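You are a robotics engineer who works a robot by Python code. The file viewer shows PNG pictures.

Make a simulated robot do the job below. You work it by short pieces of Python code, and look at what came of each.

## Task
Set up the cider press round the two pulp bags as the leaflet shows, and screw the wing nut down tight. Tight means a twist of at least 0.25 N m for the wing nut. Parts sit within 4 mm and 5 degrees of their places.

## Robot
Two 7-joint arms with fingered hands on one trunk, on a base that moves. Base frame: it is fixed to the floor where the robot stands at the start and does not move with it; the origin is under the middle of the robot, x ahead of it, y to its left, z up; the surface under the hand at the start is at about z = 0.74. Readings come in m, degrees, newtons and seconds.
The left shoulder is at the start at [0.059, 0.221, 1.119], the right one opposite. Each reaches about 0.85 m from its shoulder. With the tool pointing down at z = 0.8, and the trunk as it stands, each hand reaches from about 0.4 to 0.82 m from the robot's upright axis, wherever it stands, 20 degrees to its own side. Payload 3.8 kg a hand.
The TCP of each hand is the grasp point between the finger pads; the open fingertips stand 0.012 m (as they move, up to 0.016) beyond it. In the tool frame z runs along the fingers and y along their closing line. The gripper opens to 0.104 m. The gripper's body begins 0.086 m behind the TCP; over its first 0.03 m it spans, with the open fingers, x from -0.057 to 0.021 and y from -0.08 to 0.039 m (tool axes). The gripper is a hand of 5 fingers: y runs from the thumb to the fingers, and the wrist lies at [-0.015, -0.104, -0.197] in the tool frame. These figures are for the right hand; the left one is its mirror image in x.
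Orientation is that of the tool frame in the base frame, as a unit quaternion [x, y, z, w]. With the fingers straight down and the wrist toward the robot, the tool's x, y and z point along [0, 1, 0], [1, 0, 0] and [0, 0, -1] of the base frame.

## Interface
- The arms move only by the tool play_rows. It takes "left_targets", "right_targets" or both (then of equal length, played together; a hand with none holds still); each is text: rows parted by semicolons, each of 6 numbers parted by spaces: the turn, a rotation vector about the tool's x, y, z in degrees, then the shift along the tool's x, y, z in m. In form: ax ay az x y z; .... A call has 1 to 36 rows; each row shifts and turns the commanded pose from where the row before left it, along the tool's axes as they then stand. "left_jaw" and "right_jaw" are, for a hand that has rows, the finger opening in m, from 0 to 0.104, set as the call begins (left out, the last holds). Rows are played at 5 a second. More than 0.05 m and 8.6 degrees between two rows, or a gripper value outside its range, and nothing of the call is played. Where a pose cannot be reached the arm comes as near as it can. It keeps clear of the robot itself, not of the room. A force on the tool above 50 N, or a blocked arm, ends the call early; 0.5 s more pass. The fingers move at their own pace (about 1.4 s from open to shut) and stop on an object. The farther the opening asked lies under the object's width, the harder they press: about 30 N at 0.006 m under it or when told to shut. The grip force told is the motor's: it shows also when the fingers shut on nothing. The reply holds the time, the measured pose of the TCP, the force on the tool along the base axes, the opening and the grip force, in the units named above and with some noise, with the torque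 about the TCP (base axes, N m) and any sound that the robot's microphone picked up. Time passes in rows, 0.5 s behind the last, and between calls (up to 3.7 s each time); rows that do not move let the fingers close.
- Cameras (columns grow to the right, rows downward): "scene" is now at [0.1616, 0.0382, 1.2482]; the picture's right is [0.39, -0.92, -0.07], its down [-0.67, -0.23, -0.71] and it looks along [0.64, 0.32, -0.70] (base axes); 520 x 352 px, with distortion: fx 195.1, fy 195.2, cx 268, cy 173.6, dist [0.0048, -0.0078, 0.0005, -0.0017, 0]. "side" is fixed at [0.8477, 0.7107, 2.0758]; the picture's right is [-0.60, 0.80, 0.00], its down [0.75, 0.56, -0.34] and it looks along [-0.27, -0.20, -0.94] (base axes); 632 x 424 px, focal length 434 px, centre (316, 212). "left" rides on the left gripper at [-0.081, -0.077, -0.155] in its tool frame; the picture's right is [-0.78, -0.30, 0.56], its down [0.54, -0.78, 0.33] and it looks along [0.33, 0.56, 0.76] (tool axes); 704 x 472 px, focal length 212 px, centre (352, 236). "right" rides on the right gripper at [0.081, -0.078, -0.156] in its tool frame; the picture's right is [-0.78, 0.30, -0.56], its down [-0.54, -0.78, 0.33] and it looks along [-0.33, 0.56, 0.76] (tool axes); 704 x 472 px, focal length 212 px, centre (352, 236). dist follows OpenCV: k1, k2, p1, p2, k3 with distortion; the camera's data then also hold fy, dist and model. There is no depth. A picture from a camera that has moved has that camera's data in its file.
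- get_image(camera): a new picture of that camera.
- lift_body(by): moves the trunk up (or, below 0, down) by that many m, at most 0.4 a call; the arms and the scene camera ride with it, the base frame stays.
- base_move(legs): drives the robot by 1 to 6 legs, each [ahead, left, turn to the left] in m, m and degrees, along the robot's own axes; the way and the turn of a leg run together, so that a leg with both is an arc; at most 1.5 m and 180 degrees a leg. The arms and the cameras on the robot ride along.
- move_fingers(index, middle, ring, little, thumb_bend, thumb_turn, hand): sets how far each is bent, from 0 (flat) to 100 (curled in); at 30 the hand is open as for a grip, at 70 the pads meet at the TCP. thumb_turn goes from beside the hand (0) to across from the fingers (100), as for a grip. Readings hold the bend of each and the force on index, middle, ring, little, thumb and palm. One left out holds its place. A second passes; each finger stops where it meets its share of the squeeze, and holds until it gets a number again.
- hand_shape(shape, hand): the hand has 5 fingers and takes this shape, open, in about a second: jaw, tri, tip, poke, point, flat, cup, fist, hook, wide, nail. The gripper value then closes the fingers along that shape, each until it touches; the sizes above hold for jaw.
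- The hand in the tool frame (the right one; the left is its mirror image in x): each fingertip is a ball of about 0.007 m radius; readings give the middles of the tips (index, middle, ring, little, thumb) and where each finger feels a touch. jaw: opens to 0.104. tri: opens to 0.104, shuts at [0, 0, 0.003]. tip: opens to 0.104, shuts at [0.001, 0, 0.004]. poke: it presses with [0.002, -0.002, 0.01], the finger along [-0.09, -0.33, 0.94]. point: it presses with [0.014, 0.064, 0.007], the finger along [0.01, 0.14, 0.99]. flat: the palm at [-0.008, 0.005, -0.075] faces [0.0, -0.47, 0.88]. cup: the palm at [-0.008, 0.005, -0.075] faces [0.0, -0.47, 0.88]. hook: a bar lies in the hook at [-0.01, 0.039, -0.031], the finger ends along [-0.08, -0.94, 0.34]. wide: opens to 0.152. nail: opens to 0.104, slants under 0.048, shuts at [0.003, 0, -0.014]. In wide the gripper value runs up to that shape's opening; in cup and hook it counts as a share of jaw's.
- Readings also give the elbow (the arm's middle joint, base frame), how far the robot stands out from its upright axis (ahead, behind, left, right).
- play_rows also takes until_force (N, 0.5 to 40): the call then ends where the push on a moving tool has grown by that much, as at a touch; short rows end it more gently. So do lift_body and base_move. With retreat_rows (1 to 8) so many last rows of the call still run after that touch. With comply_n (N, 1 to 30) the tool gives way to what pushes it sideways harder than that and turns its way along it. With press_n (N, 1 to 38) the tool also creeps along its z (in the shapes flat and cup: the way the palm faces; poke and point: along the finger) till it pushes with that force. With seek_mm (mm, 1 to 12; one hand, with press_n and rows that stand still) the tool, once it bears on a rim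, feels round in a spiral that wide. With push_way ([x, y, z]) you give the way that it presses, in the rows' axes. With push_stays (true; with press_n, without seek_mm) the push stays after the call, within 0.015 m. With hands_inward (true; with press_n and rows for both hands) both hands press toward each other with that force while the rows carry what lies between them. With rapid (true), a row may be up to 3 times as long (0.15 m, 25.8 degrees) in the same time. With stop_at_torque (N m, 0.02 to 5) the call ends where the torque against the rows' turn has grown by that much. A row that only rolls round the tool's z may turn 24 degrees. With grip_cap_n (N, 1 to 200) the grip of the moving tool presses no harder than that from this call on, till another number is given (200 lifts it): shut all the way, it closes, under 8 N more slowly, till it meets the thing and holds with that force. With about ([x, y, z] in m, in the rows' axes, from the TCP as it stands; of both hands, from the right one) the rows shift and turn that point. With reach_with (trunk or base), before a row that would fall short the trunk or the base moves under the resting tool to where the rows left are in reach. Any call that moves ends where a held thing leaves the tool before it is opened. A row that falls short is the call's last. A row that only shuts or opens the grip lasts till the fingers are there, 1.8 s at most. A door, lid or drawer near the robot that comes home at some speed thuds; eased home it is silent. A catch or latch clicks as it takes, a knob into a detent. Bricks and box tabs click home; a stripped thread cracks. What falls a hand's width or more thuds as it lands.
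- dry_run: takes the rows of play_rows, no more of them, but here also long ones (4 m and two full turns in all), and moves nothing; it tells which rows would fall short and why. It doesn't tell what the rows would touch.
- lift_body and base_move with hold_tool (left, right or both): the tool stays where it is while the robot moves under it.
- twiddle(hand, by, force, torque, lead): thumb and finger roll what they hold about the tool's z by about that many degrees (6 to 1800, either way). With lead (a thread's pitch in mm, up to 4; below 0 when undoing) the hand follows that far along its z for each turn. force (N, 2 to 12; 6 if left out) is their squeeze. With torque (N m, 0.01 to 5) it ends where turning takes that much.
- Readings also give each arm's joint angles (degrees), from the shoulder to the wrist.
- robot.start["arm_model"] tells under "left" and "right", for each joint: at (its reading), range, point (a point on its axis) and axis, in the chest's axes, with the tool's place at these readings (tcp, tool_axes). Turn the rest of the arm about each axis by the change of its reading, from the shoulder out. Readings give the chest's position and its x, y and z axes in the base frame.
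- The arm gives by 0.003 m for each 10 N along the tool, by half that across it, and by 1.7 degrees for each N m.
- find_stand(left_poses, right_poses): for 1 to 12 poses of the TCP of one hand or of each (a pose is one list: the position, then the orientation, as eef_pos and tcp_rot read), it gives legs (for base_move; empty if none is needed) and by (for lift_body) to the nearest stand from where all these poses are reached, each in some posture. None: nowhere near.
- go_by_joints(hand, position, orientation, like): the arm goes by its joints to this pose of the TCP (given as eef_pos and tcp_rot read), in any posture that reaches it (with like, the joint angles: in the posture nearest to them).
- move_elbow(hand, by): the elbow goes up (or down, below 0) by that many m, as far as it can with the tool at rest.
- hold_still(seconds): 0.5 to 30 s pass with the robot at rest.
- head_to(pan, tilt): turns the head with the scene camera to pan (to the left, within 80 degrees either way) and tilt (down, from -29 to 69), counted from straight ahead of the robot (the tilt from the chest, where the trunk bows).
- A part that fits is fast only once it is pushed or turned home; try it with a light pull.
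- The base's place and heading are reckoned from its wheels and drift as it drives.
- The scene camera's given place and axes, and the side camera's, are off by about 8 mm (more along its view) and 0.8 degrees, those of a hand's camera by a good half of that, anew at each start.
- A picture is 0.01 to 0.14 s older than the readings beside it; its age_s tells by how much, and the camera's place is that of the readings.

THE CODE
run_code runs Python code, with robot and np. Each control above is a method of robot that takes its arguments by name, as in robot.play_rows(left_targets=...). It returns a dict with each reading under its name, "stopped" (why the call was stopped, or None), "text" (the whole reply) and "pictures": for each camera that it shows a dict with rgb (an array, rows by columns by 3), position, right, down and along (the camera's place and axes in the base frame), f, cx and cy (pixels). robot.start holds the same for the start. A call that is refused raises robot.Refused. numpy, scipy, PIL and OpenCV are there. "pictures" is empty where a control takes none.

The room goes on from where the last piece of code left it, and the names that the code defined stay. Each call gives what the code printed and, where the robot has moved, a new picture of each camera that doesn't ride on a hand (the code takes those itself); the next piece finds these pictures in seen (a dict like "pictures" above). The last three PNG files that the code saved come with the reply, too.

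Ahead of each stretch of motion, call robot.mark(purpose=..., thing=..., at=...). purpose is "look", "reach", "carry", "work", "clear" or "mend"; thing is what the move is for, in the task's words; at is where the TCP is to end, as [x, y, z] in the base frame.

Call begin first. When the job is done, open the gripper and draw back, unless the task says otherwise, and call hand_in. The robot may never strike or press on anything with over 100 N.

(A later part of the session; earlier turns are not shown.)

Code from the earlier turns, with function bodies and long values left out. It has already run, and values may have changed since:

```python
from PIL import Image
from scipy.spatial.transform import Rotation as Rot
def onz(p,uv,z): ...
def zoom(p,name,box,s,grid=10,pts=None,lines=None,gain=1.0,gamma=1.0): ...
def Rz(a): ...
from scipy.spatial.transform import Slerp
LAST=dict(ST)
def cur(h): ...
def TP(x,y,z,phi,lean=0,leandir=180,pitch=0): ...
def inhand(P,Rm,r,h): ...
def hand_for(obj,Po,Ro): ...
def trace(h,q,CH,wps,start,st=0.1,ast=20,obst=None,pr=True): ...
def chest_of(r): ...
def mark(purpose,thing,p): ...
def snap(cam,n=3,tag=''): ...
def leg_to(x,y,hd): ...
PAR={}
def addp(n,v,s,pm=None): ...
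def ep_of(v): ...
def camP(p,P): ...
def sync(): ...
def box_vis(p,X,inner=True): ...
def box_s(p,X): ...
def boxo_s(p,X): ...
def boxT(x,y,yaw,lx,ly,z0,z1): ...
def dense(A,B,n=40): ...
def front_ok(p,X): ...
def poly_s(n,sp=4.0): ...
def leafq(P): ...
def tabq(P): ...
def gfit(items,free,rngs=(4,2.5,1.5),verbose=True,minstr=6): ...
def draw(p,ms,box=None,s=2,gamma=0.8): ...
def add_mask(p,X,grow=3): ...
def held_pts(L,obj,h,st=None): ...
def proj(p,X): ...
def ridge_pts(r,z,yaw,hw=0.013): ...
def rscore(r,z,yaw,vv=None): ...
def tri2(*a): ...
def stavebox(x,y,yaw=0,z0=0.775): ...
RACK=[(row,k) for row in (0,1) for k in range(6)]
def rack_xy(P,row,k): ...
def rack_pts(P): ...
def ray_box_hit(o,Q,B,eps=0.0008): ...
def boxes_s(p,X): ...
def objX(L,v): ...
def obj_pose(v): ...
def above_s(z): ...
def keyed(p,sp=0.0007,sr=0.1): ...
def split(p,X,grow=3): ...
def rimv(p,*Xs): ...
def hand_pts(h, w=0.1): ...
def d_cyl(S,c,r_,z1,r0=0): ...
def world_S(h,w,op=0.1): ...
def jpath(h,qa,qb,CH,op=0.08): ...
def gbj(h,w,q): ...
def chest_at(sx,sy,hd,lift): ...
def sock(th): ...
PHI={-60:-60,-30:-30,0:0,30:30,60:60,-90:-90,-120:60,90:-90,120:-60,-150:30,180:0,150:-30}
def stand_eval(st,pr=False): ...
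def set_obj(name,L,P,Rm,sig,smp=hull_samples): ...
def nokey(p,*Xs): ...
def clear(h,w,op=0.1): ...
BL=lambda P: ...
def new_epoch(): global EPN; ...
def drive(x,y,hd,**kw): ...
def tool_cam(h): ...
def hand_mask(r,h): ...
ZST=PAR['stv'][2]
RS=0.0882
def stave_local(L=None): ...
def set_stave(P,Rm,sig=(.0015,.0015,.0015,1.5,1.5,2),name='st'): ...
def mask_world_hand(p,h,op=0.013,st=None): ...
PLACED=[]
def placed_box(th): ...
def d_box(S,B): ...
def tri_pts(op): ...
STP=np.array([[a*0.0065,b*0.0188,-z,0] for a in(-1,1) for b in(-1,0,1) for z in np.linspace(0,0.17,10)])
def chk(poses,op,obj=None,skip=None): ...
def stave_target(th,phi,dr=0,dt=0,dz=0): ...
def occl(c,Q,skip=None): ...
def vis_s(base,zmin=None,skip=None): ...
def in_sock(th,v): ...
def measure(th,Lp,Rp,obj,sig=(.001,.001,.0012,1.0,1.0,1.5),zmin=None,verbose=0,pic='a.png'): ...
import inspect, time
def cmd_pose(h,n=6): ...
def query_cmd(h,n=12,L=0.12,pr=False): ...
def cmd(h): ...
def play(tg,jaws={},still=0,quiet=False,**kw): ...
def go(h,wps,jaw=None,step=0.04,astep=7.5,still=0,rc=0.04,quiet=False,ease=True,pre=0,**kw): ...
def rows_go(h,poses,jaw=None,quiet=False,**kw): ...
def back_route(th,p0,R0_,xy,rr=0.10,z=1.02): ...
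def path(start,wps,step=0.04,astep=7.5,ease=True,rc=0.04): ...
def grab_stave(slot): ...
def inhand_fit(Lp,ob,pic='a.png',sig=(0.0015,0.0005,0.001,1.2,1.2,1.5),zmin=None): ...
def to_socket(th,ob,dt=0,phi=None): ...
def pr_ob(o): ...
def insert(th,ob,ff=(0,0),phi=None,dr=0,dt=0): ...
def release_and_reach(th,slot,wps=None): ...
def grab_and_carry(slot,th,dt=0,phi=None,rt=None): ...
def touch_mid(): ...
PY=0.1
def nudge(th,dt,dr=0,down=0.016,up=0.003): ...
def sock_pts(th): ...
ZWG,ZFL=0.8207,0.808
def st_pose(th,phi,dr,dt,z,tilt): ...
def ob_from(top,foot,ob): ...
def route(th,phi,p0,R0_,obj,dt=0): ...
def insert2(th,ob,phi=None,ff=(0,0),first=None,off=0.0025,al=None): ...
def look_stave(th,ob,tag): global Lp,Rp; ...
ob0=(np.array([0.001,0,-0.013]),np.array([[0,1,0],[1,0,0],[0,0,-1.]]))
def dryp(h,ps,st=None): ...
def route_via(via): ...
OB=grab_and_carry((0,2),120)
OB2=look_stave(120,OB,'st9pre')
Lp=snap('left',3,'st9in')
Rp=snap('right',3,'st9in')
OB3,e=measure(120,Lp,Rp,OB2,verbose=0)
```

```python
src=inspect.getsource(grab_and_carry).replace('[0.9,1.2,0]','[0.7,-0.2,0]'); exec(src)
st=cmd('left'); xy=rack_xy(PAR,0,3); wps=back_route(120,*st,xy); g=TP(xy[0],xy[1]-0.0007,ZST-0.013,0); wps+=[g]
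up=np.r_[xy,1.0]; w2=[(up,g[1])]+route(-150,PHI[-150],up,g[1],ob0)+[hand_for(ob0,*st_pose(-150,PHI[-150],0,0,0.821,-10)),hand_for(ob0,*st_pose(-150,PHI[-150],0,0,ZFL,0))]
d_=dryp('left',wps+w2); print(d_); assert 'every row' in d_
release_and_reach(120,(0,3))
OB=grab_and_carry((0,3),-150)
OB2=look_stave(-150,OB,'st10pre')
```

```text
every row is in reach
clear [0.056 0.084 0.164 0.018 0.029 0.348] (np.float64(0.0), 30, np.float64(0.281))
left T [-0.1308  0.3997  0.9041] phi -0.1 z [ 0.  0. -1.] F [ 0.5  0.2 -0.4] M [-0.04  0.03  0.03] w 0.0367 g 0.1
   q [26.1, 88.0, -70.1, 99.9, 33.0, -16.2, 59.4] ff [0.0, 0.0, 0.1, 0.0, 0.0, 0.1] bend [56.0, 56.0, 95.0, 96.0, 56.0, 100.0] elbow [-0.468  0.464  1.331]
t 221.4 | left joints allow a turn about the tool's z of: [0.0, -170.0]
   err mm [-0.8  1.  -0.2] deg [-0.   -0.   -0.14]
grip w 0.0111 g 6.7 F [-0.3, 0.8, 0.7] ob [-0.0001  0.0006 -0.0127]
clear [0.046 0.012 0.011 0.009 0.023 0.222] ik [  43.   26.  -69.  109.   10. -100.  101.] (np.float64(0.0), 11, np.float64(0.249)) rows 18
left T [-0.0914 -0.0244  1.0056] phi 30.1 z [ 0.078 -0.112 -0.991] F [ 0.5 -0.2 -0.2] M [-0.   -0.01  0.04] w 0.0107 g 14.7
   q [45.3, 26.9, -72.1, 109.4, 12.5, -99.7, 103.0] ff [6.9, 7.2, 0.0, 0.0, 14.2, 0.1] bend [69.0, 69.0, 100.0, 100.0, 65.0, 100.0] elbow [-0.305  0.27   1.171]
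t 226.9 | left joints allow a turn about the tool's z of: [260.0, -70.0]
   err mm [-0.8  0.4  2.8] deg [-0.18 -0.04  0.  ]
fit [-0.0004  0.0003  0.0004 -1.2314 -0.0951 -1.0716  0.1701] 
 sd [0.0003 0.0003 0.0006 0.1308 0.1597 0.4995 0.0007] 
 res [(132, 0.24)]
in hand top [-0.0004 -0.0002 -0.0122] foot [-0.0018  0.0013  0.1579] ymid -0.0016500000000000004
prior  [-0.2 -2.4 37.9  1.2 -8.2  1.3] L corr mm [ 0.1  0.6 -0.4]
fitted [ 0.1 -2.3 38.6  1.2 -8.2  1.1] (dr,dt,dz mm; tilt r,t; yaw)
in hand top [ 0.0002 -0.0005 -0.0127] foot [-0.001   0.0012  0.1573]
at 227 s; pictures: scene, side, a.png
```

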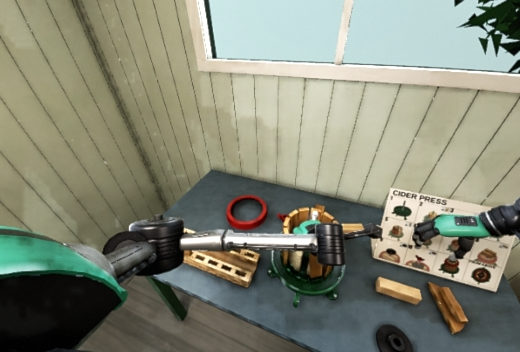

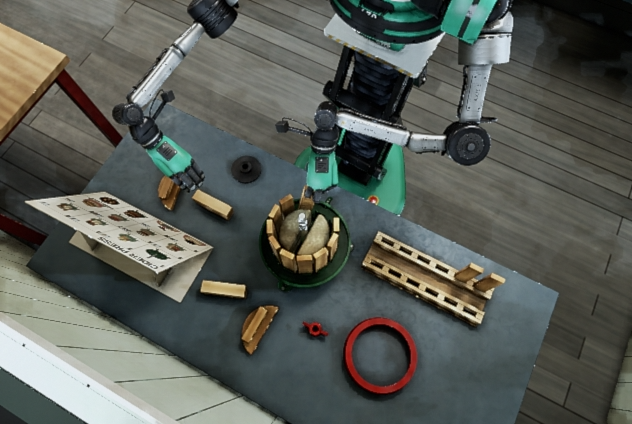

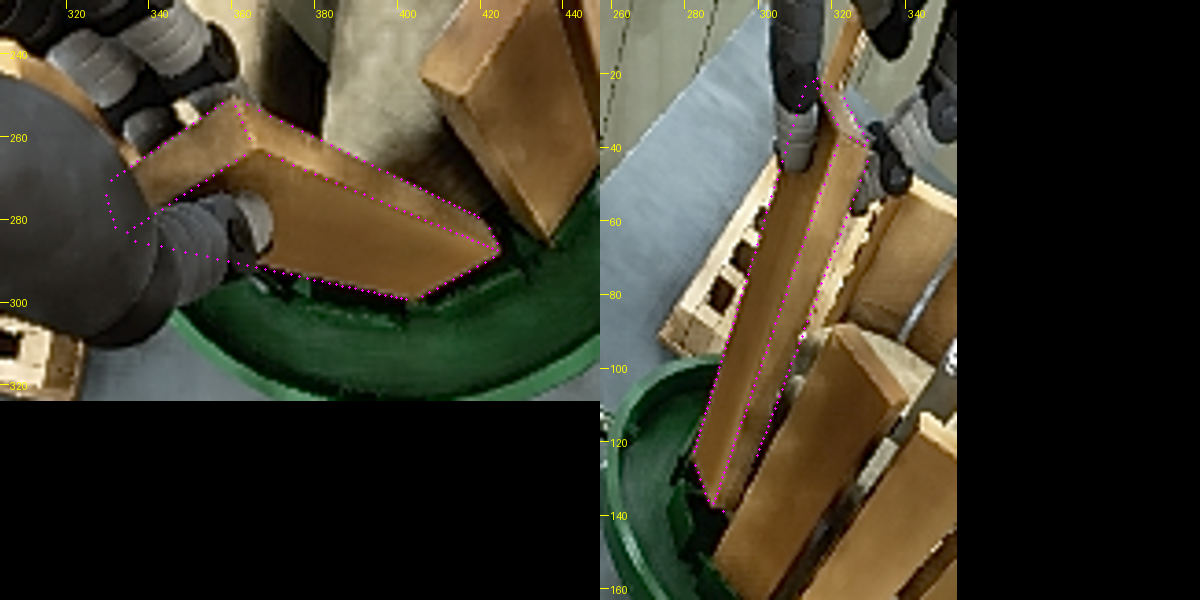

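```python
src=inspect.getsource(insert2).replace("np.r_[ff,0]","np.r_[ff,0,0][:3]"); exec(src)
h=insert2(-150,OB2,ff=(-0.0003,0.0,0.0014))
Lp=snap('left',3,'st10in'); Rp=snap('right',3,'st10in')
OB3,e=measure(-150,Lp,Rp,OB2,verbose=0); pr_ob(OB3)
```

```text
clear [ 0.039  0.009 -0.03   0.004  0.412  0.165] 14
STOPPED: stopped in row 14 (left hand): the force on the tool changed by as much as was asked; the commanded pose now lies on the row's line, as far along as the tool got
left T [-0.0749 -0.0438  0.966 ] phi 28.9 z [-0.01  -0.003 -1.   ] F [ 0.  -1.   1.4] M [ 0.01 -0.05  0.01] w 0.0105 g 15.1
   q [47.4, 18.2, -74.9, 94.7, 13.8, -99.0, 98.3] ff [6.8, 7.5, 0.0, 0.0, 14.5, 0.1] bend [68.0, 69.0, 100.0, 100.0, 65.0, 100.0] elbow [-0.288  0.228  1.168]
t 230.7 | left joints allow a turn about the tool's z of: [220.0, -90.0] / stopped in row 14 (left hand): the force on the tool changed by as much as was asked; the commanded pose now lies on the row's line, as far along as the tool got
foot dr,dt,dz [-1.1  1.   0.7]
prior  [-1.5  0.7 -3.5 -0.  -0.3 -0. ] L corr mm [ 0.4  0.4 -0.8]
fitted [-0.8 -1.9 -2.6  0.1  0.1  0. ] (dr,dt,dz mm; tilt r,t; yaw)
in hand top [ 0.0017 -0.0011 -0.0127] foot [0.0018 0.0009 0.1573]
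at 231 s; pictures: scene, side, a.png
```

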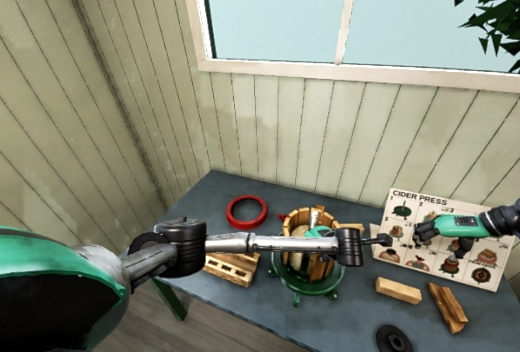

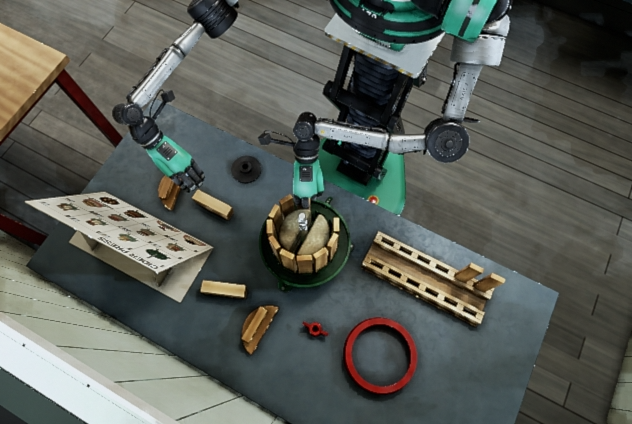

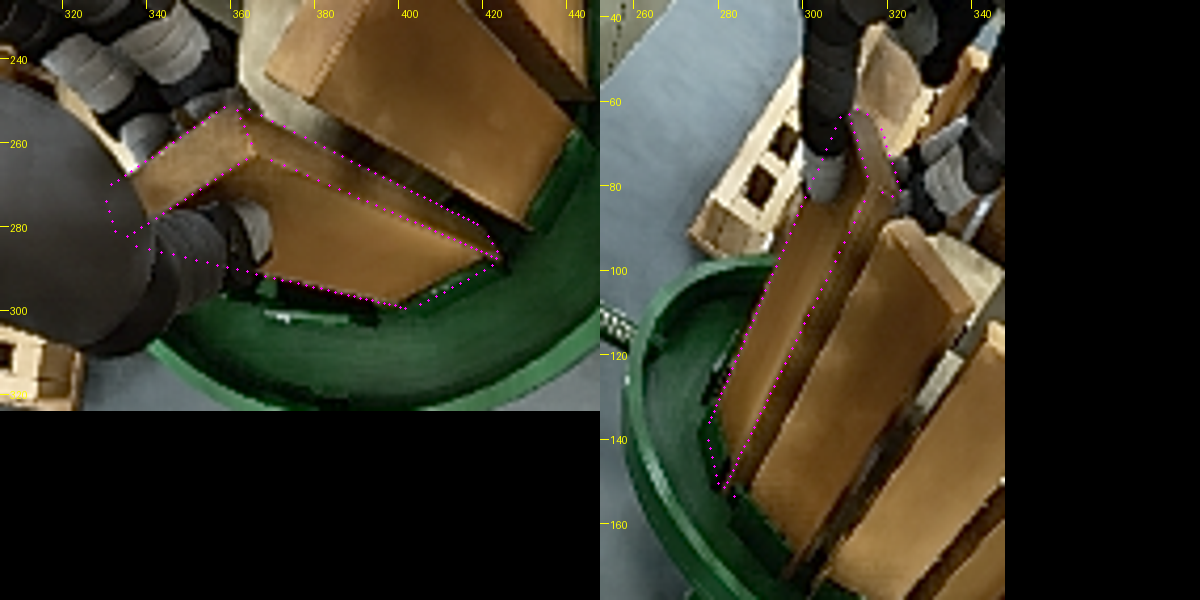

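```python
st=cmd('left'); xy=rack_xy(PAR,0,4); wps=back_route(-150,*st,xy); g=TP(xy[0],xy[1]-0.0007,ZST-0.013,0); wps+=[g]
up=np.r_[xy,1.0]; w2=[(up,g[1])]+route(150,PHI[150],up,g[1],ob0)+[hand_for(ob0,*st_pose(150,PHI[150],0,0,0.821,10)),hand_for(ob0,*st_pose(150,PHI[150],0,0,ZFL,0))]
print(dryp('left',wps+w2))
q=trace('left',np.radians(LAST['left_joint angles']),chest_of(LAST),wps+w2,cur('left'),st=0.06,pr=True)[0]
xy=rack_xy(PAR,0,5); wps=back_route(150,*w2[-1],xy); g=TP(xy[0],xy[1]-0.0007,ZST-0.013,0); wps+=[g]
print(); q=trace('left',q,chest_of(LAST),wps,w2[-1],st=0.06,pr=True)[0]
```

```text
every row is in reach
[  53.   23.  -76.  104.   20. -103.   99.] 0.0 12 el [-0.28  0.25  1.19] wr [-0.18 -0.06  1.21] 0.244
[  55.   35.  -79.  114.   24. -100.  100.] 0.0 15 el [-0.29  0.31  1.22] wr [-0.2  -0.01  1.22] 0.255
[ 55.  48. -79. 122.  26. -92.  96.] 0.0 22 el [-0.32  0.36  1.24] wr [-0.21  0.05  1.21] 0.264
[ 52.  61. -77. 126.  26. -82.  90.] 0.0 18 el [-0.36  0.41  1.26] wr [-0.21  0.12  1.21] 0.287
[ 48.  73. -74. 128.  28. -70.  84.] 0.0 16 el [-0.41  0.44  1.29] wr [-0.22  0.18  1.21] 0.321
[ 44.  84. -72. 126.  31. -57.  78.] 0.0 18 el [-0.45  0.46  1.32] wr [-0.22  0.25  1.2 ] 0.364
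[ 40.  92. -70. 122.  36. -43.  70.] 0.0 22 el [-0.47  0.47  1.35] wr [-0.23  0.31  1.2 ] 0.412
[ 36.  98. -69. 116.  44. -30.  58.] 0.0 28 el [-0.49  0.47  1.38] wr [-0.23  0.38  1.2 ] 0.464
[ 30.  99. -67. 106.  59. -19.  39.] 0.0 38 el [-0.49  0.47  1.38] wr [-0.23  0.44  1.18] 0.511
[ 24.  94. -66.  96.  72. -12.  23.] 0.0 48 el [-0.48  0.47  1.36] wr [-0.23  0.47  1.14] 0.532
[ 22.  93. -65.  94.  73. -11.  21.] 0.0 50 el [-0.48  0.47  1.35] wr [-0.23  0.47  1.13] 0.533
[ 23.  99. -62. 101.  78. -14.  18.] 0.0 43 el [-0.49  0.47  1.39] wr [-0.23  0.47  1.18] 0.538
[ 24. 102. -60. 108.  67. -17.  30.] 0.0 36 el [-0.49  0.46  1.4 ] wr [-0.23  0.43  1.2 ] 0.513
[ 26.  99. -60. 116.  51. -24.  42.] 0.0 28 el [-0.49  0.47  1.39] wr [-0.23  0.38  1.2 ] 0.466
[ 27.  95. -58. 122.  43. -32.  47.] 0.0 22 el [-0.48  0.47  1.36] wr [-0.23  0.32  1.2 ] 0.422
[ 28.  87. -56. 126.  38. -41.  47.] 0.0 18 el [-0.46  0.46  1.33] wr [-0.23  0.27  1.2 ] 0.381
[ 29.  77. -55. 128.  34. -51.  45.] 0.0 16 el [-0.44  0.45  1.29] wr [-0.22  0.21  1.21] 0.343
[ 31.  66. -56. 128.  31. -60.  43.] 0.0 16 el [-0.41  0.43  1.25] wr [-0.22  0.16  1.21] 0.31
[ 35.  55. -59. 126.  27. -68.  40.] 0.0 18 el [-0.38  0.39  1.21] wr [-0.22  0.1   1.21] 0.284
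[ 37.  46. -63. 119.  25. -68.  38.] 0.0 25 el [-0.35  0.36  1.19] wr [-0.2   0.07  1.19] 0.249
[ 36.  48. -60. 110.  35. -55.  33.] 0.0 34 el [-0.36  0.37  1.19] wr [-0.16  0.11  1.16] 0.219

[ 38.  53. -58. 116.  39. -59.  33.] 0.0 28 el [-0.37  0.38  1.21] wr [-0.16  0.13  1.2 ] 0.251
[ 35.  63. -55. 119.  43. -54.  34.] 0.0 25 el [-0.39  0.42  1.24] wr [-0.17  0.17  1.21] 0.287
[ 31.  73. -53. 120.  46. -47.  34.] 0.0 24 el [-0.42  0.44  1.27] wr [-0.18  0.23  1.21] 0.327
[ 27.  82. -51. 119.  51. -39.  34.] 0.0 25 el [-0.45  0.46  1.31] wr [-0.19  0.28  1.2 ] 0.37
[ 24.  90. -52. 116.  57. -31.  32.] 0.0 28 el [-0.47  0.46  1.35] wr [-0.2   0.33  1.2 ] 0.416
[ 21.  96. -53. 112.  66. -23.  26.] 0.0 32 el [-0.48  0.47  1.37] wr [-0.21  0.39  1.2 ] 0.463
[ 19. 100. -54. 105.  81. -17.  13.] 0.0 39 el [-0.49  0.46  1.39] wr [-0.22  0.44  1.2 ] 0.511
[ 21. 100. -59.  97. 102. -15.  -7.] 0.0 47 el [-0.49  0.47  1.39] wr [-0.23  0.49  1.19] 0.555
[ 27.  95. -68.  87. 117. -14. -25.] 0.0 47 el [-0.48  0.47  1.36] wr [-0.23  0.53  1.16] 0.583
[ 20.  87. -64.  78. 129. -12. -39.] 0.0 35 el [-0.47  0.46  1.32] wr [-0.23  0.53  1.1 ] 0.584
at 231 s; pictures: scene, side
```

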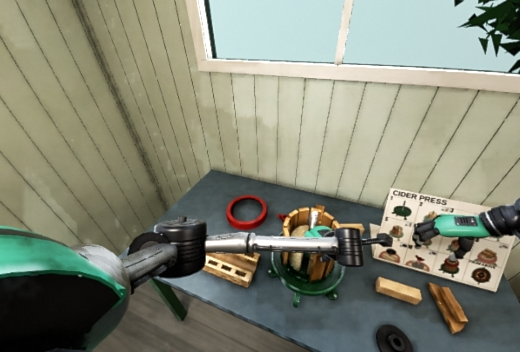

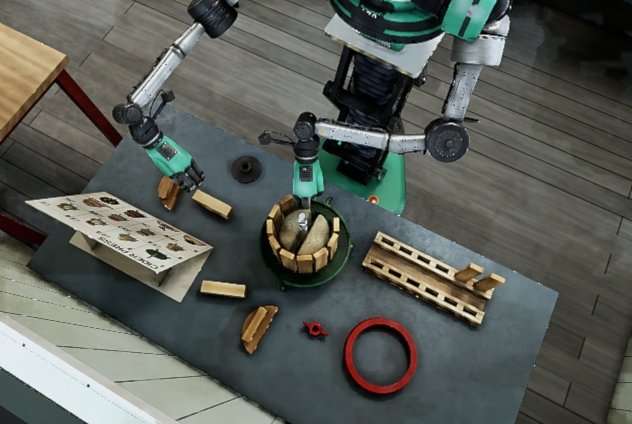

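```python
GC='''
def grab_and_carry(slot,th,dt=0,phi=None,rt=None):
    phi=PHI[th] if phi is None else phi
    x,y=rack_xy(PAR,*slot); st=cmd('left')
    r=rows_go('left',[st],jaw=0.0,grip_cap_n=15,quiet=True)
    ob=inhand(np.array([x,y,ZST]),np.eye(3),LAST,'left'); print('grip w',r['left_gripper_width'],'g',r['left_grip_force'],'F',r['left_contact_force'],'ob',ob[0])
    assert 0.006<r['left_gripper_width']<0.015
    RACK.remove(slot)
    M=Rot.from_rotvec(np.radians([0.5,-0.2,0])).as_matrix(); c0=np.array([0,0,0.003]); ob=(M@(ob[0]-c0)+c0,M@ob[1])
    up=np.r_[st[0][:2],1.0]
    wps=[(up,st[1],0.03)]+(rt or route)(th,phi,up,st[1],ob,dt); wps[-1]=wps[-1][:2]+(0.015,)
    ps=path(st,wps,0.04,7.5,rc=0.025)
    c=chk(ps,0.01,ob); d_=dryp('left',ps); print('clear',c,d_,'rows',len(ps))
    globals()['OB']=ob; globals()['PS']=ps
    assert c[0]>0.012 and c[1]>0.003 and c[2]>0.005 and c[3]>0.002 and c[4]>0.004 and 'every row' in d_
    mark('carry','stave',hand_for(ob,*stave_target(th,phi))[0])
    r=rows_go('left',ps); assert not r['stopped']
    return ob
'''
exec(GC)
release_and_reach(-150,(0,4))
OB=grab_and_carry((0,4),150)
OB2=look_stave(150,OB,'st11pre')
```

```text
clear [0.037 0.088 0.169 0.028 0.031 0.209] (np.float64(0.0), 12, np.float64(0.251))
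left T [-0.1295  0.4579  0.905 ] phi -0.1 z [-0.003 -0.003 -1.   ] F [-0.5  0.1 -0.5] M [ 0.01 -0.02 -0.02] w 0.0351 g 0.1
   q [20.4, 88.2, -64.5, 89.7, 71.5, -9.4, 20.1] ff [0.0, 0.1, 0.1, 0.0, 0.0, 0.0] bend [57.0, 56.0, 95.0, 96.0, 57.0, 100.0] elbow [-0.468  0.467  1.335]
t 236.8 | left joints allow a turn about the tool's z of: [0.0, 0.0]
   err mm [ 0.5 -0.7  0.7] deg [-0.15  0.17 -0.14]
grip w 0.0082 g 15.1 F [0.3, -0.4, -0.4] ob [ 0.0011 -0.0007 -0.0125]
clear [0.044 0.012 0.011 0.009 0.022 0.286] every row is in reach rows 17
left T [-0.0888  0.0224  1.003 ] phi -30.1 z [ 0.072  0.123 -0.99 ] F [ 0.  -0.4 -1.4] M [ 0.    0.02 -0.01] w 0.0085 g 15.0
   q [44.4, 46.1, -68.6, 117.1, 27.3, -67.1, 40.6] ff [7.5, 6.8, 0.0, 0.1, 14.3, 0.1] bend [68.0, 68.0, 100.0, 100.0, 65.0, 100.0] elbow [-0.337  0.359  1.211]
t 242.4 | left joints allow a turn about the tool's z of: [210.0, -70.0]
   err mm [ 1.3 -0.6  0.1] deg [0.12 0.14 0.01]
fit [ 0.0003 -0.0003  0.0003  1.0344 -2.4595 -1.0693  0.1701] 
 sd [0.0003 0.0003 0.0006 0.1335 0.1719 0.4174 0.0007] 
 res [(141, 0.17)]
in hand top [ 0.0021 -0.     -0.0121] foot [-0.0056 -0.0038  0.1578] ymid -0.0013500000000000005
prior  [ 4.1  7.4 33.5 -1.2  5.6  1.2] L corr mm [-0.1  0.7 -1.2]
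fitted [ 4.9  9.1 35.5 -1.1  5.1  0.8] (dr,dt,dz mm; tilt r,t; yaw)
in hand top [ 0.0024 -0.0017 -0.0125] foot [-0.0066 -0.0051  0.1573]
at 242 s; pictures: scene, side, a.png
```

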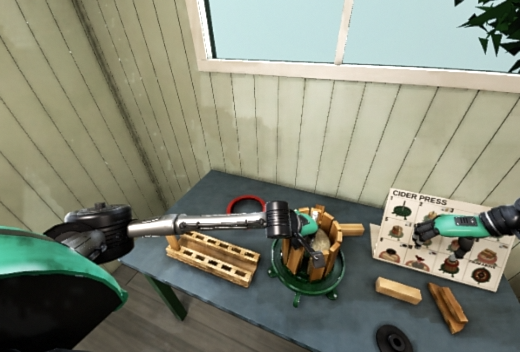

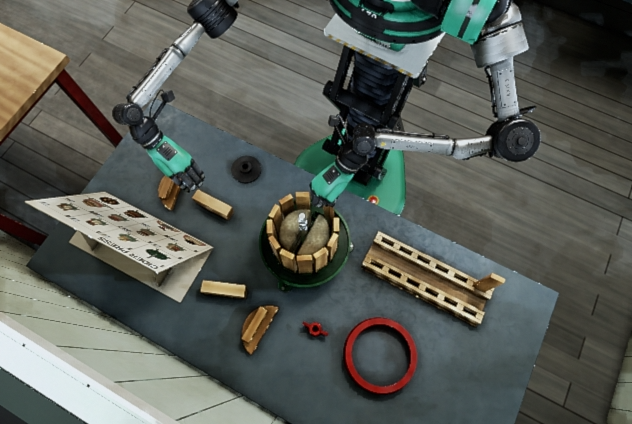

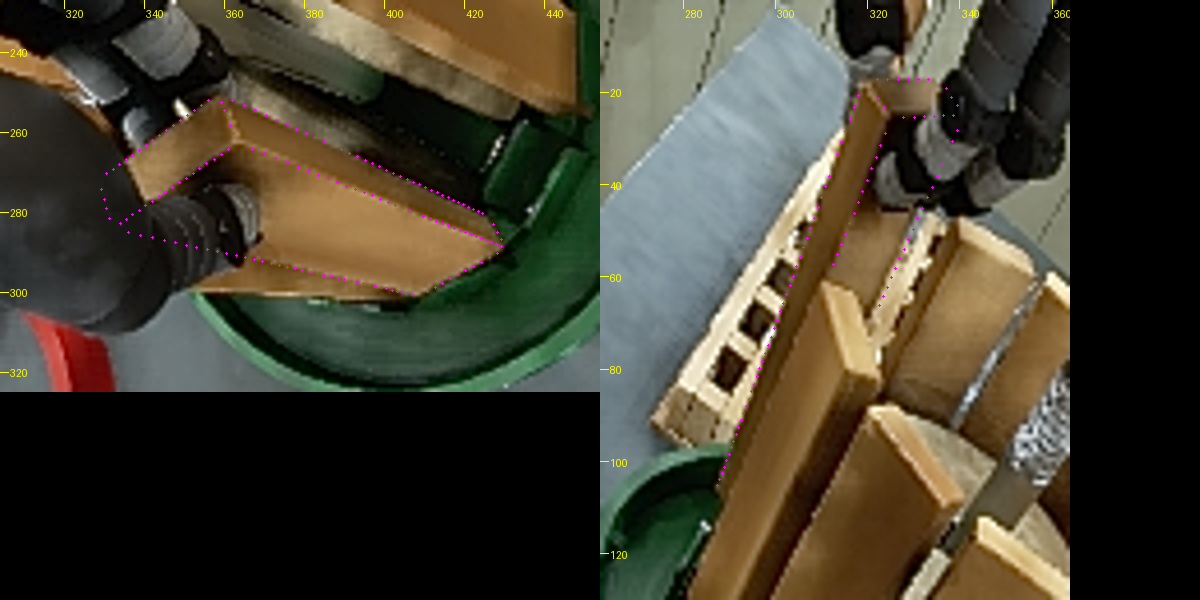

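```python
h=insert2(150,OB2,ff=(0.0004,0.0004,0.0005))
Lp=snap('left',3,'st11in'); Rp=snap('right',3,'st11in')
OB3,e=measure(150,Lp,Rp,OB2,verbose=0); pr_ob(OB3)
```

```text
clear [ 0.038  0.01  -0.029  0.004  0.418  0.278] 14
STOPPED: stopped in row 14 (left hand): the force on the tool changed by as much as was asked; the commanded pose now lies on the row's line, as far along as the tool got
left T [-0.0772  0.04    0.9666] phi -30.6 z [ 0.047  0.036 -0.998] F [0.3 0.5 0.7] M [0.   0.   0.02] w 0.0066 g 14.9
   q [41.1, 49.1, -67.9, 111.1, 30.5, -54.4, 37.6] ff [6.7, 7.7, 0.0, 0.0, 14.3, 0.1] bend [67.0, 67.0, 100.0, 100.0, 66.0, 100.0] elbow [-0.35   0.369  1.206]
t 246.2 | left joints allow a turn about the tool's z of: [190.0, -90.0] / stopped in row 14 (left hand): the force on the tool changed by as much as was asked; the commanded pose now lies on the row's line, as far along as the tool got
foot dr,dt,dz [0.2 1.7 1.1]
prior  [ 0.7  1.4 -1.9  0.1  0.1  0.2] L corr mm [0.1 0.4 0.4]
fitted [-1.4 -2.4 -1.6  0.3  1.4 -0.9] (dr,dt,dz mm; tilt r,t; yaw)
in hand top [ 0.0028 -0.0005 -0.0129] foot [-0.0024 -0.0036  0.157 ]
at 246 s; pictures: scene, side, a.png
```

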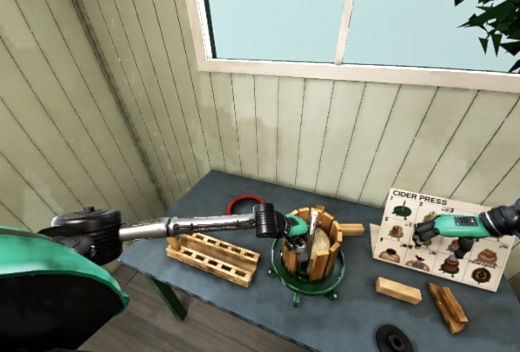

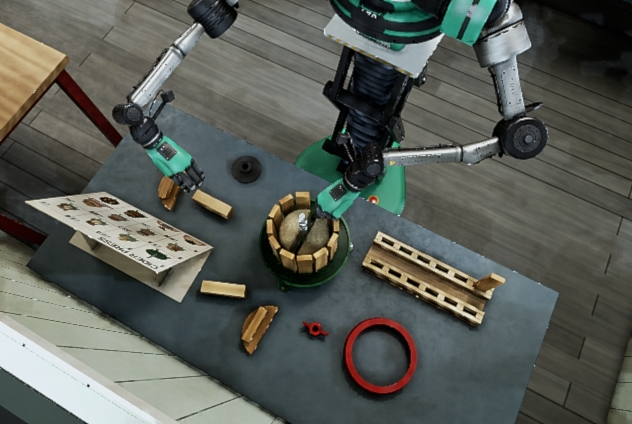

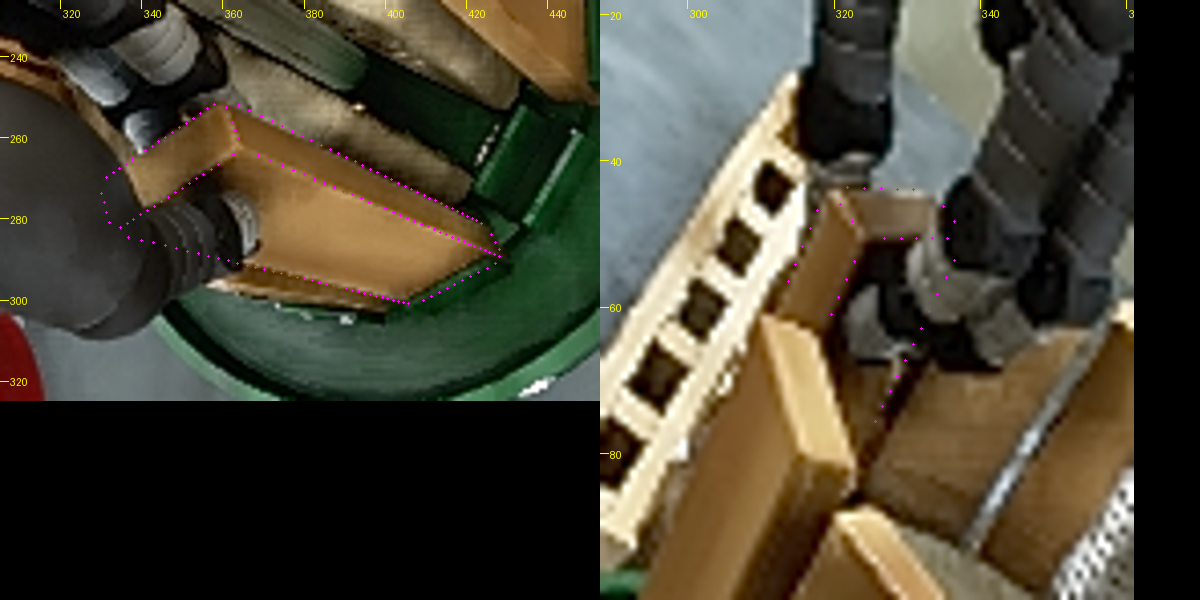

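```python
def st_pose2(th,phi,dr,dt,z,tilt,lean):
    A=Rz(th+PY); M=A@Rot.from_rotvec(np.radians([-tilt,lean,0])).as_matrix()@A.T; Rm=M@Rz(phi+PY)
    foot=A@np.array([RS+dr,dt,z]); return foot+Rm@[0,0,0.17],Rm
def K_last(s,al=7,be=10,off=0.0025):
    return [(0.004,-s*0.001,0.8415,s*al,be),(0.0005,-s*off,0.8375,s*al,be),(0,-s*off,0.8325,s*al,be),(-0.0003,-s*off,0.8275,s*al,be),(-0.0005,-s*off,0.8228,s*al,be),(-0.0005,s*0.001,0.822,s*al,be),(-0.0005,s*0.0035,0.8218,s*al,be),(-0.0005,s*0.0035,0.820,s*al*0.9,be*0.92),
       (-0.0003,s*0.003,0.816,s*al*0.62,be*0.7),(0,s*0.0015,0.813,s*al*0.3,be*0.42),(0,s*0.0005,0.8105,s*al*0.05,be*0.15),(0,0,ZFL-0.0005,0,0),(0,0,ZFL-0.0025,0,0)]
def route_last(s):
    def rt(th,phi,p0,R0_,obj,dt=0):
        pre=hand_for(obj,*st_pose2(th,phi,0.016,0,0.848,s*7,10))
        P=[np.array([pre[0][0]-0.03,0.11,1.015]),pre[0]+[-0.016,0.012,0.006]]
        L=np.cumsum([np.linalg.norm(b-a) for a,b in zip([p0]+P[:-1],P)]); sl=Slerp([0,1],Rot.from_matrix([R0_,pre[1]]))
        return [(q,sl(l/L[-1]).as_matrix()) for q,l in zip(P,L)]+[pre]
    return rt
st=cmd('left'); xy=rack_xy(PAR,0,5); wps=back_route(150,*st,xy); g=TP(xy[0],xy[1]-0.0007,ZST-0.013,0); wps+=[g]
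up=np.r_[xy,1.0]; PLACED.append(150); RACK.remove((0,5))
for s in(1,-1):
    w2=[(up,g[1])]+route_last(s)(180,0,up,g[1],ob0); w3=[hand_for(ob0,*st_pose2(180,0,*k)) for k in K_last(s)]
    print(s,dryp('left',wps+w2+w3),chk(path(g,w2,0.02,7.5,rc=0.015),0.01,ob0),[chk([w],0.01,ob0)[3] for w in w3])
    t=trace('left',np.radians(LAST['left_joint angles']),chest_of(LAST),wps+w2+w3[:3],cur('left'),st=0.06,pr=False); print(np.degrees(t[0]).round(),t[1:])
RACK.append((0,5))
zoom(Lp,None,[400,235,470,305],14,10,gamma=0.5).save('a.png')
```

```text
1 every row is in reach [0.087 0.026 0.011 0.014 1.    0.273] [np.float64(0.007), np.float64(0.004), np.float64(0.004), np.float64(0.004), np.float64(0.003), np.float64(0.001), np.float64(0.0), np.float64(-0.001), np.float64(-0.0), np.float64(0.003), np.float64(0.006), np.float64(0.006), np.float64(0.005)]
[ 29.  29. -66. 116.  -8. -90.  68.] (np.float64(0.0), 6, np.float64(0.251))
-1 every row is in reach [0.087 0.026 0.011 0.014 1.    0.317] [np.float64(0.007), np.float64(0.004), np.float64(0.004), np.float64(0.003), np.float64(0.001), np.float64(0.0), np.float64(0.001), np.float64(-0.002), np.float64(-0.003), np.float64(-0.0), np.float64(0.005), np.float64(0.006), np.float64(0.005)]
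[ 30.  46. -66. 124.   0. -73.  80.] (np.float64(0.0), 5, np.float64(0.251))
at 246 s; pictures: scene, side, a.png
```

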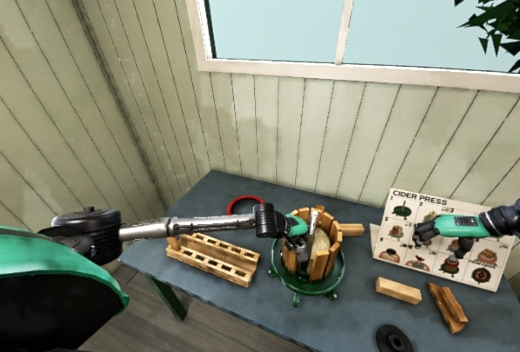

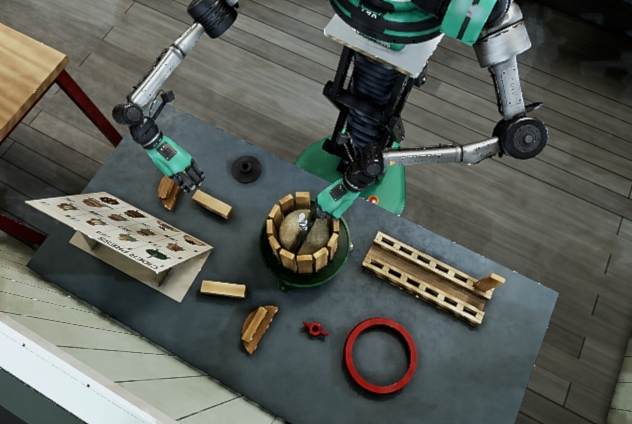

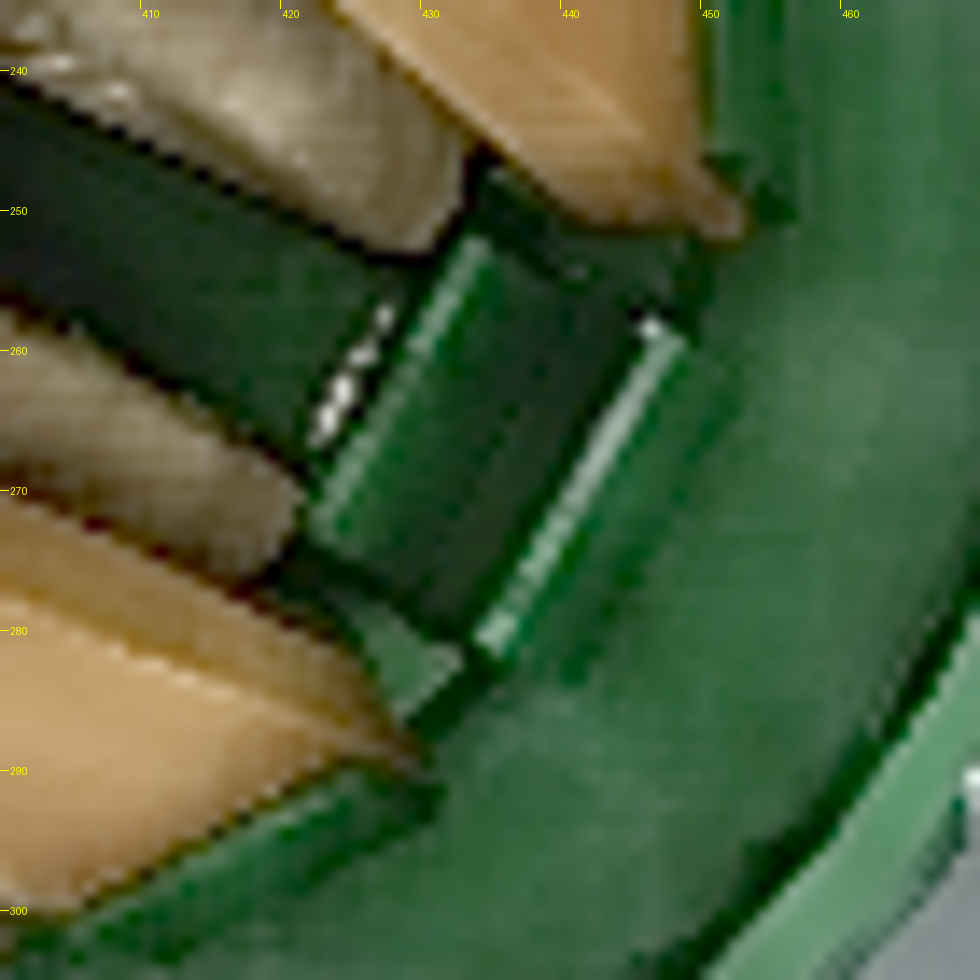

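```python
def d_placed(S): return min(d_box(S,boxT(*sock(t)[:2],t+PY,0.013,0.0376,0.808,0.979)).min() for t in PLACED)
def two(w,ob):
    H=tri_pts(0.01); S=np.c_[H[:,:3]@w[1].T+w[0],H[:,3]]; S2=np.c_[(STP[:,:3]@ob[1].T+ob[0])@w[1].T+w[0],STP[:,3]]
    return d_placed(S),d_placed(S2)
for zz in(-0.013,-0.009):
  ob_=(np.array([0.001,-0.001,zz]),ob0[1])
  for al,be in((7,10),(6,10),(5,10),(5,8),(5,12),(6,13)):
    K=K_last(1,al,be); D=np.array([two(hand_for(ob_,*st_pose2(180,0,*k)),ob_) for k in K])*1e3
    print(zz,al,be,'hand',D[:,0].round(0),'stave',D[:,1].round(0))
c=camP(Lp,PAR)
for nm,u in[('165 base corner a',(433.3,282.2)),('b',(428.3,287)),('apex',(422.5,277.5))]:
    q=onz(c,np.array(u,float),0.8212); print(nm,(q*1e3).round(1),round(np.degrees(np.arctan2(q[1],q[0])),2))
for nm,u in[('outer wall ends',(434.6,281.8)),('',(448.2,258.2)),('inner',(422.3,273.3)),('',(434.5,251.8))]:
    q=onz(c,np.array(u,float),0.833); print(nm,(q*1e3).round(1),round(np.degrees(np.arctan2(q[1],q[0])),2))
```

```text
-0.013 7 10 hand [13.  8.  6.  5.  3.  1.  0. -2. -1.  2.  8.  7.  7.] stave [7. 4. 4. 4. 4. 4. 1. 2. 3. 5. 5. 6. 6.]
-0.013 6 10 hand [14. 10.  8.  7.  5.  2.  1. -0.  1.  3.  8.  7.  7.] stave [7. 4. 4. 4. 4. 4. 2. 2. 3. 5. 5. 6. 6.]
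-0.013 5 10 hand [15. 12. 10.  9.  7.  4.  3.  2.  2.  4.  8.  7.  7.] stave [7. 4. 4. 4. 4. 5. 3. 2. 3. 5. 5. 6. 6.]
-0.013 5 8 hand [13. 10.  7.  6.  5.  2.  0. -1.  0.  4.  8.  7.  7.] stave [7. 4. 4. 4. 4. 4. 2. 2. 3. 5. 5. 6. 6.]
-0.013 5 12 hand [19. 15. 13. 12. 11.  8.  7.  5.  4.  5.  8.  7.  7.] stave [7. 4. 4. 4. 4. 5. 2. 2. 3. 5. 5. 6. 6.]
-0.013 6 13 hand [19. 15. 14. 13. 11.  9.  9.  6.  4.  5.  8.  7.  7.] stave [7. 4. 4. 4. 4. 5. 2. 2. 3. 5. 5. 6. 6.]
-0.009 7 10 hand [16. 11.  8.  6.  5.  3.  3.  1. -0.  2.  8.  7.  7.] stave [7. 4. 4. 4. 4. 4. 1. 2. 3. 5. 5. 6. 6.]
-0.009 6 10 hand [17. 13.  9.  7.  7.  5.  3.  2.  1.  3.  8.  7.  7.] stave [7. 4. 4. 4. 4. 4. 2. 2. 3. 5. 5. 6. 6.]
-0.009 5 10 hand [18. 14. 11.  9.  9.  6.  5.  4.  3.  4.  8.  7.  7.] stave [7. 4. 4. 4. 4. 5. 3. 2. 3. 5. 5. 6. 6.]
-0.009 5 8 hand [16. 12.  9.  7.  6.  3.  1.  1.  1.  4.  8.  7.  7.] stave [7. 4. 4. 4. 4. 4. 2. 2. 3. 5. 5. 6. 6.]
-0.009 5 12 hand [21. 17. 15. 13. 12. 10.  9.  7.  5.  5.  8.  7.  7.] stave [7. 4. 4. 4. 4. 5. 2. 2. 3. 5. 5. 6. 6.]
-0.009 6 13 hand [22. 18. 15. 14. 13. 11. 10.  8.  4.  5.  8.  7.  7.] stave [7. 4. 4. 4. 4. 5. 2. 2. 3. 5. 5. 6. 6.]
165 base corner a [-92.6  19.9 821.2] 167.87
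b [-90.   29.2 821.2] 162.03
apex [-76.3  22.  821.2] 163.9
outer wall ends [-98.   18.1 833. ] 169.52
 [-97.8 -17.8 833. ] -169.69
inner [-77.9  16.7 833. ] 167.93
 [-77.6 -17.5 833. ] -167.27
at 246 s; pictures: none, as the robot has not moved
```

```python
def route_last(s):
    def rt(th,phi,p0,R0_,obj,dt=0):
        pre=hand_for(obj,*st_pose2(th,phi,0.016,0,0.848,s*5.5,11))
        P=[np.array([-0.138,0.12,1.012]),pre[0]+[-0.014,0.025,0.004]]
        L=np.cumsum([np.linalg.norm(b-a) for a,b in zip([p0]+P[:-1],P)]); sl=Slerp([0,1],Rot.from_matrix([R0_,pre[1]]))
        return [(q,sl(l/L[-1]).as_matrix()) for q,l in zip(P,L)]+[pre]
    return rt
w2=[(up,g[1])]+route_last(1)(180,0,up,g[1],ob0); RACK.remove((0,5))
c=chk(path(g,w2,0.02,7.5,rc=0.015),0.01,ob0); t=trace('left',np.radians(LAST['left_joint angles']),chest_of(LAST),wps+w2,cur('left'),st=0.06,pr=False); print(c,t[1:]); RACK.append((0,5))
assert c[3]>0.01
def release_and_reach(th,slot,wps=None,depth=0.013):
    xy=rack_xy(PAR,*slot); st=cmd('left')
    if th not in PLACED: PLACED.append(th)
    wps=wps or back_route(th,*st,xy); wps[0]=wps[0][:2]+(0.025,)
    g=TP(xy[0],xy[1]-0.0007,ZST-depth,0); wps=wps+[g+(0.022,)]
    ps=path(st,wps,0.04,7.5,rc=0.025); c=chk(ps[2:-3],0.036); d_=dryp('left',ps); print('clear',c,d_)
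    assert c[0]>0.012 and c[3]>0.01 and c[4]>0.005 and 'every row' in d_
    mark('clear','stave',ps[1][0]); r=rows_go('left',[st]+ps[:2],jaw=0.036,quiet=True); assert not r['stopped'],r['stopped']
    mark('reach','stave',g[0]); r=rows_go('left',ps[2:]); assert not r['stopped']
release_and_reach(150,(0,5),depth=0.010)
OB=grab_and_carry((0,5),180,rt=route_last(1))
OB2=look_stave(180,OB,'st12pre')
```

```text
[0.087 0.026 0.011 0.012 1.    0.281] (np.float64(0.0), 9, np.float64(0.251))
clear [0.051 0.084 0.164 0.018 0.033 0.333] every row is in reach
left T [-0.1289  0.5191  0.908 ] phi -0.3 z [-0.003  0.    -1.   ] F [-0.1  0.8  0.3] M [ 0.03  0.01 -0.05] w 0.0338 g 0.1
   q [32.2, 87.5, -76.3, 78.3, 130.6, -11.6, -39.8] ff [0.0, 0.1, 0.0, 0.1, 0.0, 0.0] bend [56.0, 55.0, 95.0, 97.0, 57.0, 100.0] elbow [-0.464  0.463  1.329]
t 252.1 | left joints allow a turn about the tool's z of: [0.0, 0.0]
   err mm [1.1 0.6 0.7] deg [ 0.01  0.16 -0.3 ]
grip w 0.0097 g 15.1 F [-0.2, -0.6, -0.1] ob [ 0.0001 -0.0012 -0.0089]
clear [0.087 0.026 0.011 0.012 1.    0.281] every row is in reach rows 19
left T [-0.1354 -0.0165  1.0068] phi -0.8 z [ 0.2    0.1   -0.975] F [ 1.   0.3 -0.2] M [-0.01  0.03  0.02] w 0.0091 g 15.2
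   q [44.5, 34.9, -81.6, 122.7, -0.2, -93.9, 81.0] ff [6.6, 6.6, 0.1, 0.1, 13.3, 0.0] bend [68.0, 68.0, 100.0, 100.0, 65.0, 100.0] elbow [-0.319  0.309  1.18 ]
t 258.0 | left joints allow a turn about the tool's z of: [260.0, -30.0]
   err mm [-1.7 -0.8  1.1] deg [ 0.02 -0.06  0.04]
fit [ 0.003  -0.      0.0003  1.4249 -1.7912  0.5712  0.1701] 
 sd [0.0003 0.0003 0.0006 0.1287 0.151  0.4345 0.0007] 
 res [(141, 0.15)]
in hand top [ 0.0035 -0.0005 -0.0085] foot [-0.0024 -0.0062  0.1613] ymid -0.00215
prior  [20.6  1.9 35.7  9.5  3.6 -1.3] L corr mm [ 0.6  1.1 -0.9]
fitted [21.1  2.1 36.4  9.6  3.7 -0.4] (dr,dt,dz mm; tilt r,t; yaw)
in hand top [ 0.004  -0.0006 -0.0089] foot [-0.002  -0.0063  0.1609]
at 258 s; pictures: scene, side, a.png
```

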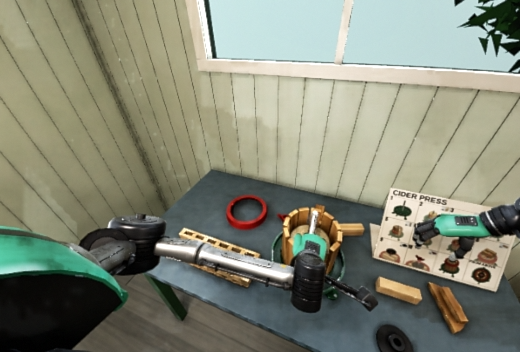

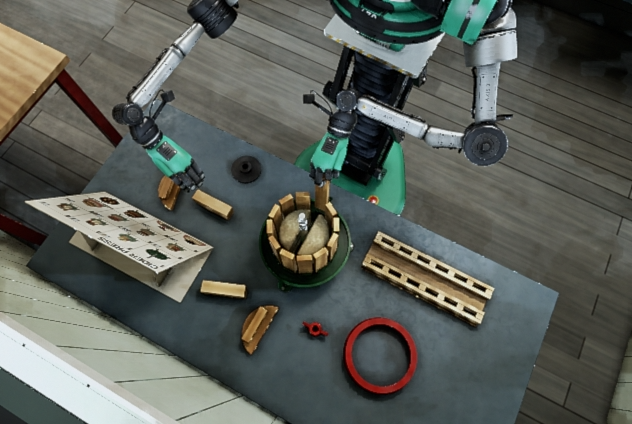

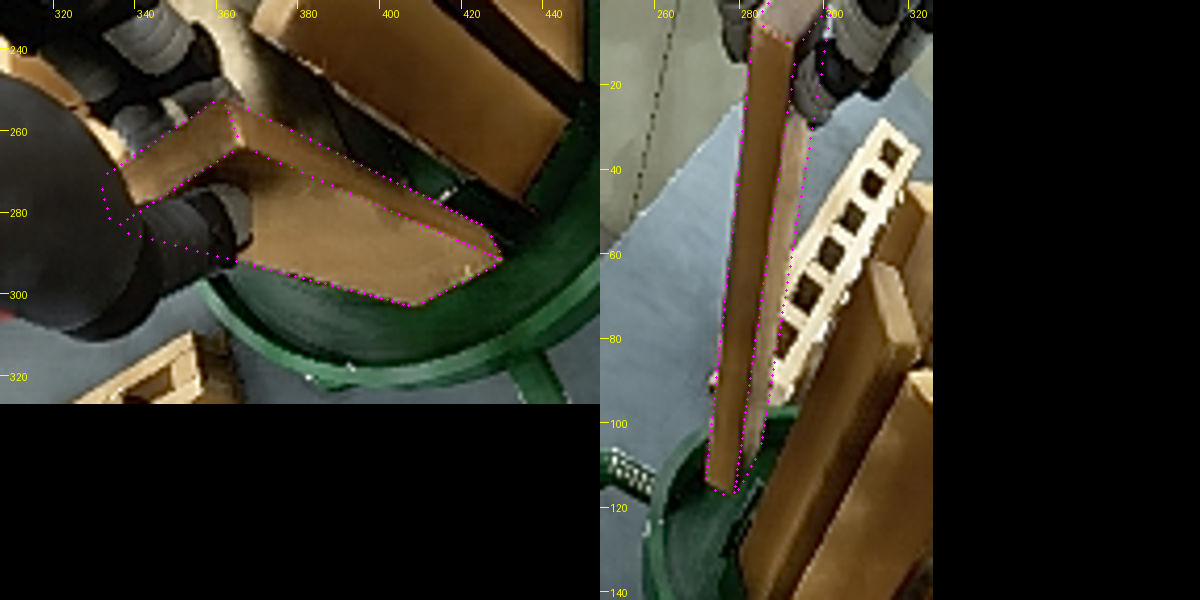

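```python
al,be=5.2,11
K=[(0.012,0.0005,0.8465,4.4,10.3),(0.006,-0.001,0.845,5,10.8)]+K_last(1,al,be)
K[2]=(0.002,-0.002,0.8425,al,be)
K=[(a-0.0006*(z>0.819),b,z-(0.0003 if 0.821<z<0.823 else 0),c_,d_) for a,b,z,c_,d_ in K]
K[-6]=K[-6][:3]+(al*0.85,be*0.95); K[-5]=K[-5][:3]+(al*0.45,be*0.72); K[-4]=K[-4][:3]+(al*0.15,be*0.42); K[-3]=K[-3][:3]+(0,be*0.15)
W=[hand_for(OB2,*st_pose2(180,0,*k)) for k in K]
D=np.array([two(w,OB2) for w in W])*1e3; print('hand',D[:,0].round(0),'stave',D[:,1].round(0))
W=[(p-[-0.0005,-0.0003,0.001],R) for p,R in W]
d_=dryp('left',W); print(d_); assert 'every row' in d_ and D.min()>0.9
r=rows_go('left',W,until_force=4)
p,R=cur('left'); f=p+R@(OB2[0]+OB2[1]@[0,0,-0.17]); print(((Rz(180+PY).T@f-[RS,0,ZFL])*1e3).round(1))
Lp=snap('left',3,'st12in'); Rp=snap('right',3,'st12in')
OB3,e=measure(180,Lp,Rp,OB2,verbose=0); pr_ob(OB3)
```

```text
hand [26. 22. 18. 14. 11.  9.  8.  6.  5.  4.  4.  4.  7.  8.  8.] stave [11.  8.  5.  4.  4.  4.  3.  5.  2.  2.  3.  5.  5.  6.  6.]
every row is in reach
STOPPED: stopped in row 11 (left hand): the force on the tool changed by as much as was asked; the commanded pose now lies on the row's line, as far along as the tool got
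left T [-0.1111 -0.0197  0.9811] phi -0.5 z [ 0.223  0.115 -0.968] F [9.  0.2 2.9] M [ 0.02 -0.03  0.03] w 0.0086 g 15.8
   q [44.4, 32.4, -83.2, 115.1, -2.6, -89.7, 82.1] ff [9.8, 10.4, 0.0, 0.1, 11.1, 0.0] bend [66.0, 66.0, 100.0, 100.0, 66.0, 100.0] elbow [-0.317  0.297  1.172]
t 260.9 | left joints allow a turn about the tool's z of: [260.0, -40.0] / stopped in row 11 (left hand): the force on the tool changed by as much as was asked; the commanded pose now lies on the row's line, as far along as the tool got
[-6.8  2.9 15.7]
prior  [-6.8  1.8 11.1 10.9  4.5 -0.9] L corr mm [-0.1  1.3 -1.3]
fitted [-2.9 -0.7 12.2  9.1  5.7 -0.8] (dr,dt,dz mm; tilt r,t; yaw)
in hand top [ 0.0043  0.0011 -0.009 ] foot [ 0.0016 -0.0102  0.1606]
at 261 s; pictures: scene, side, a.png
```

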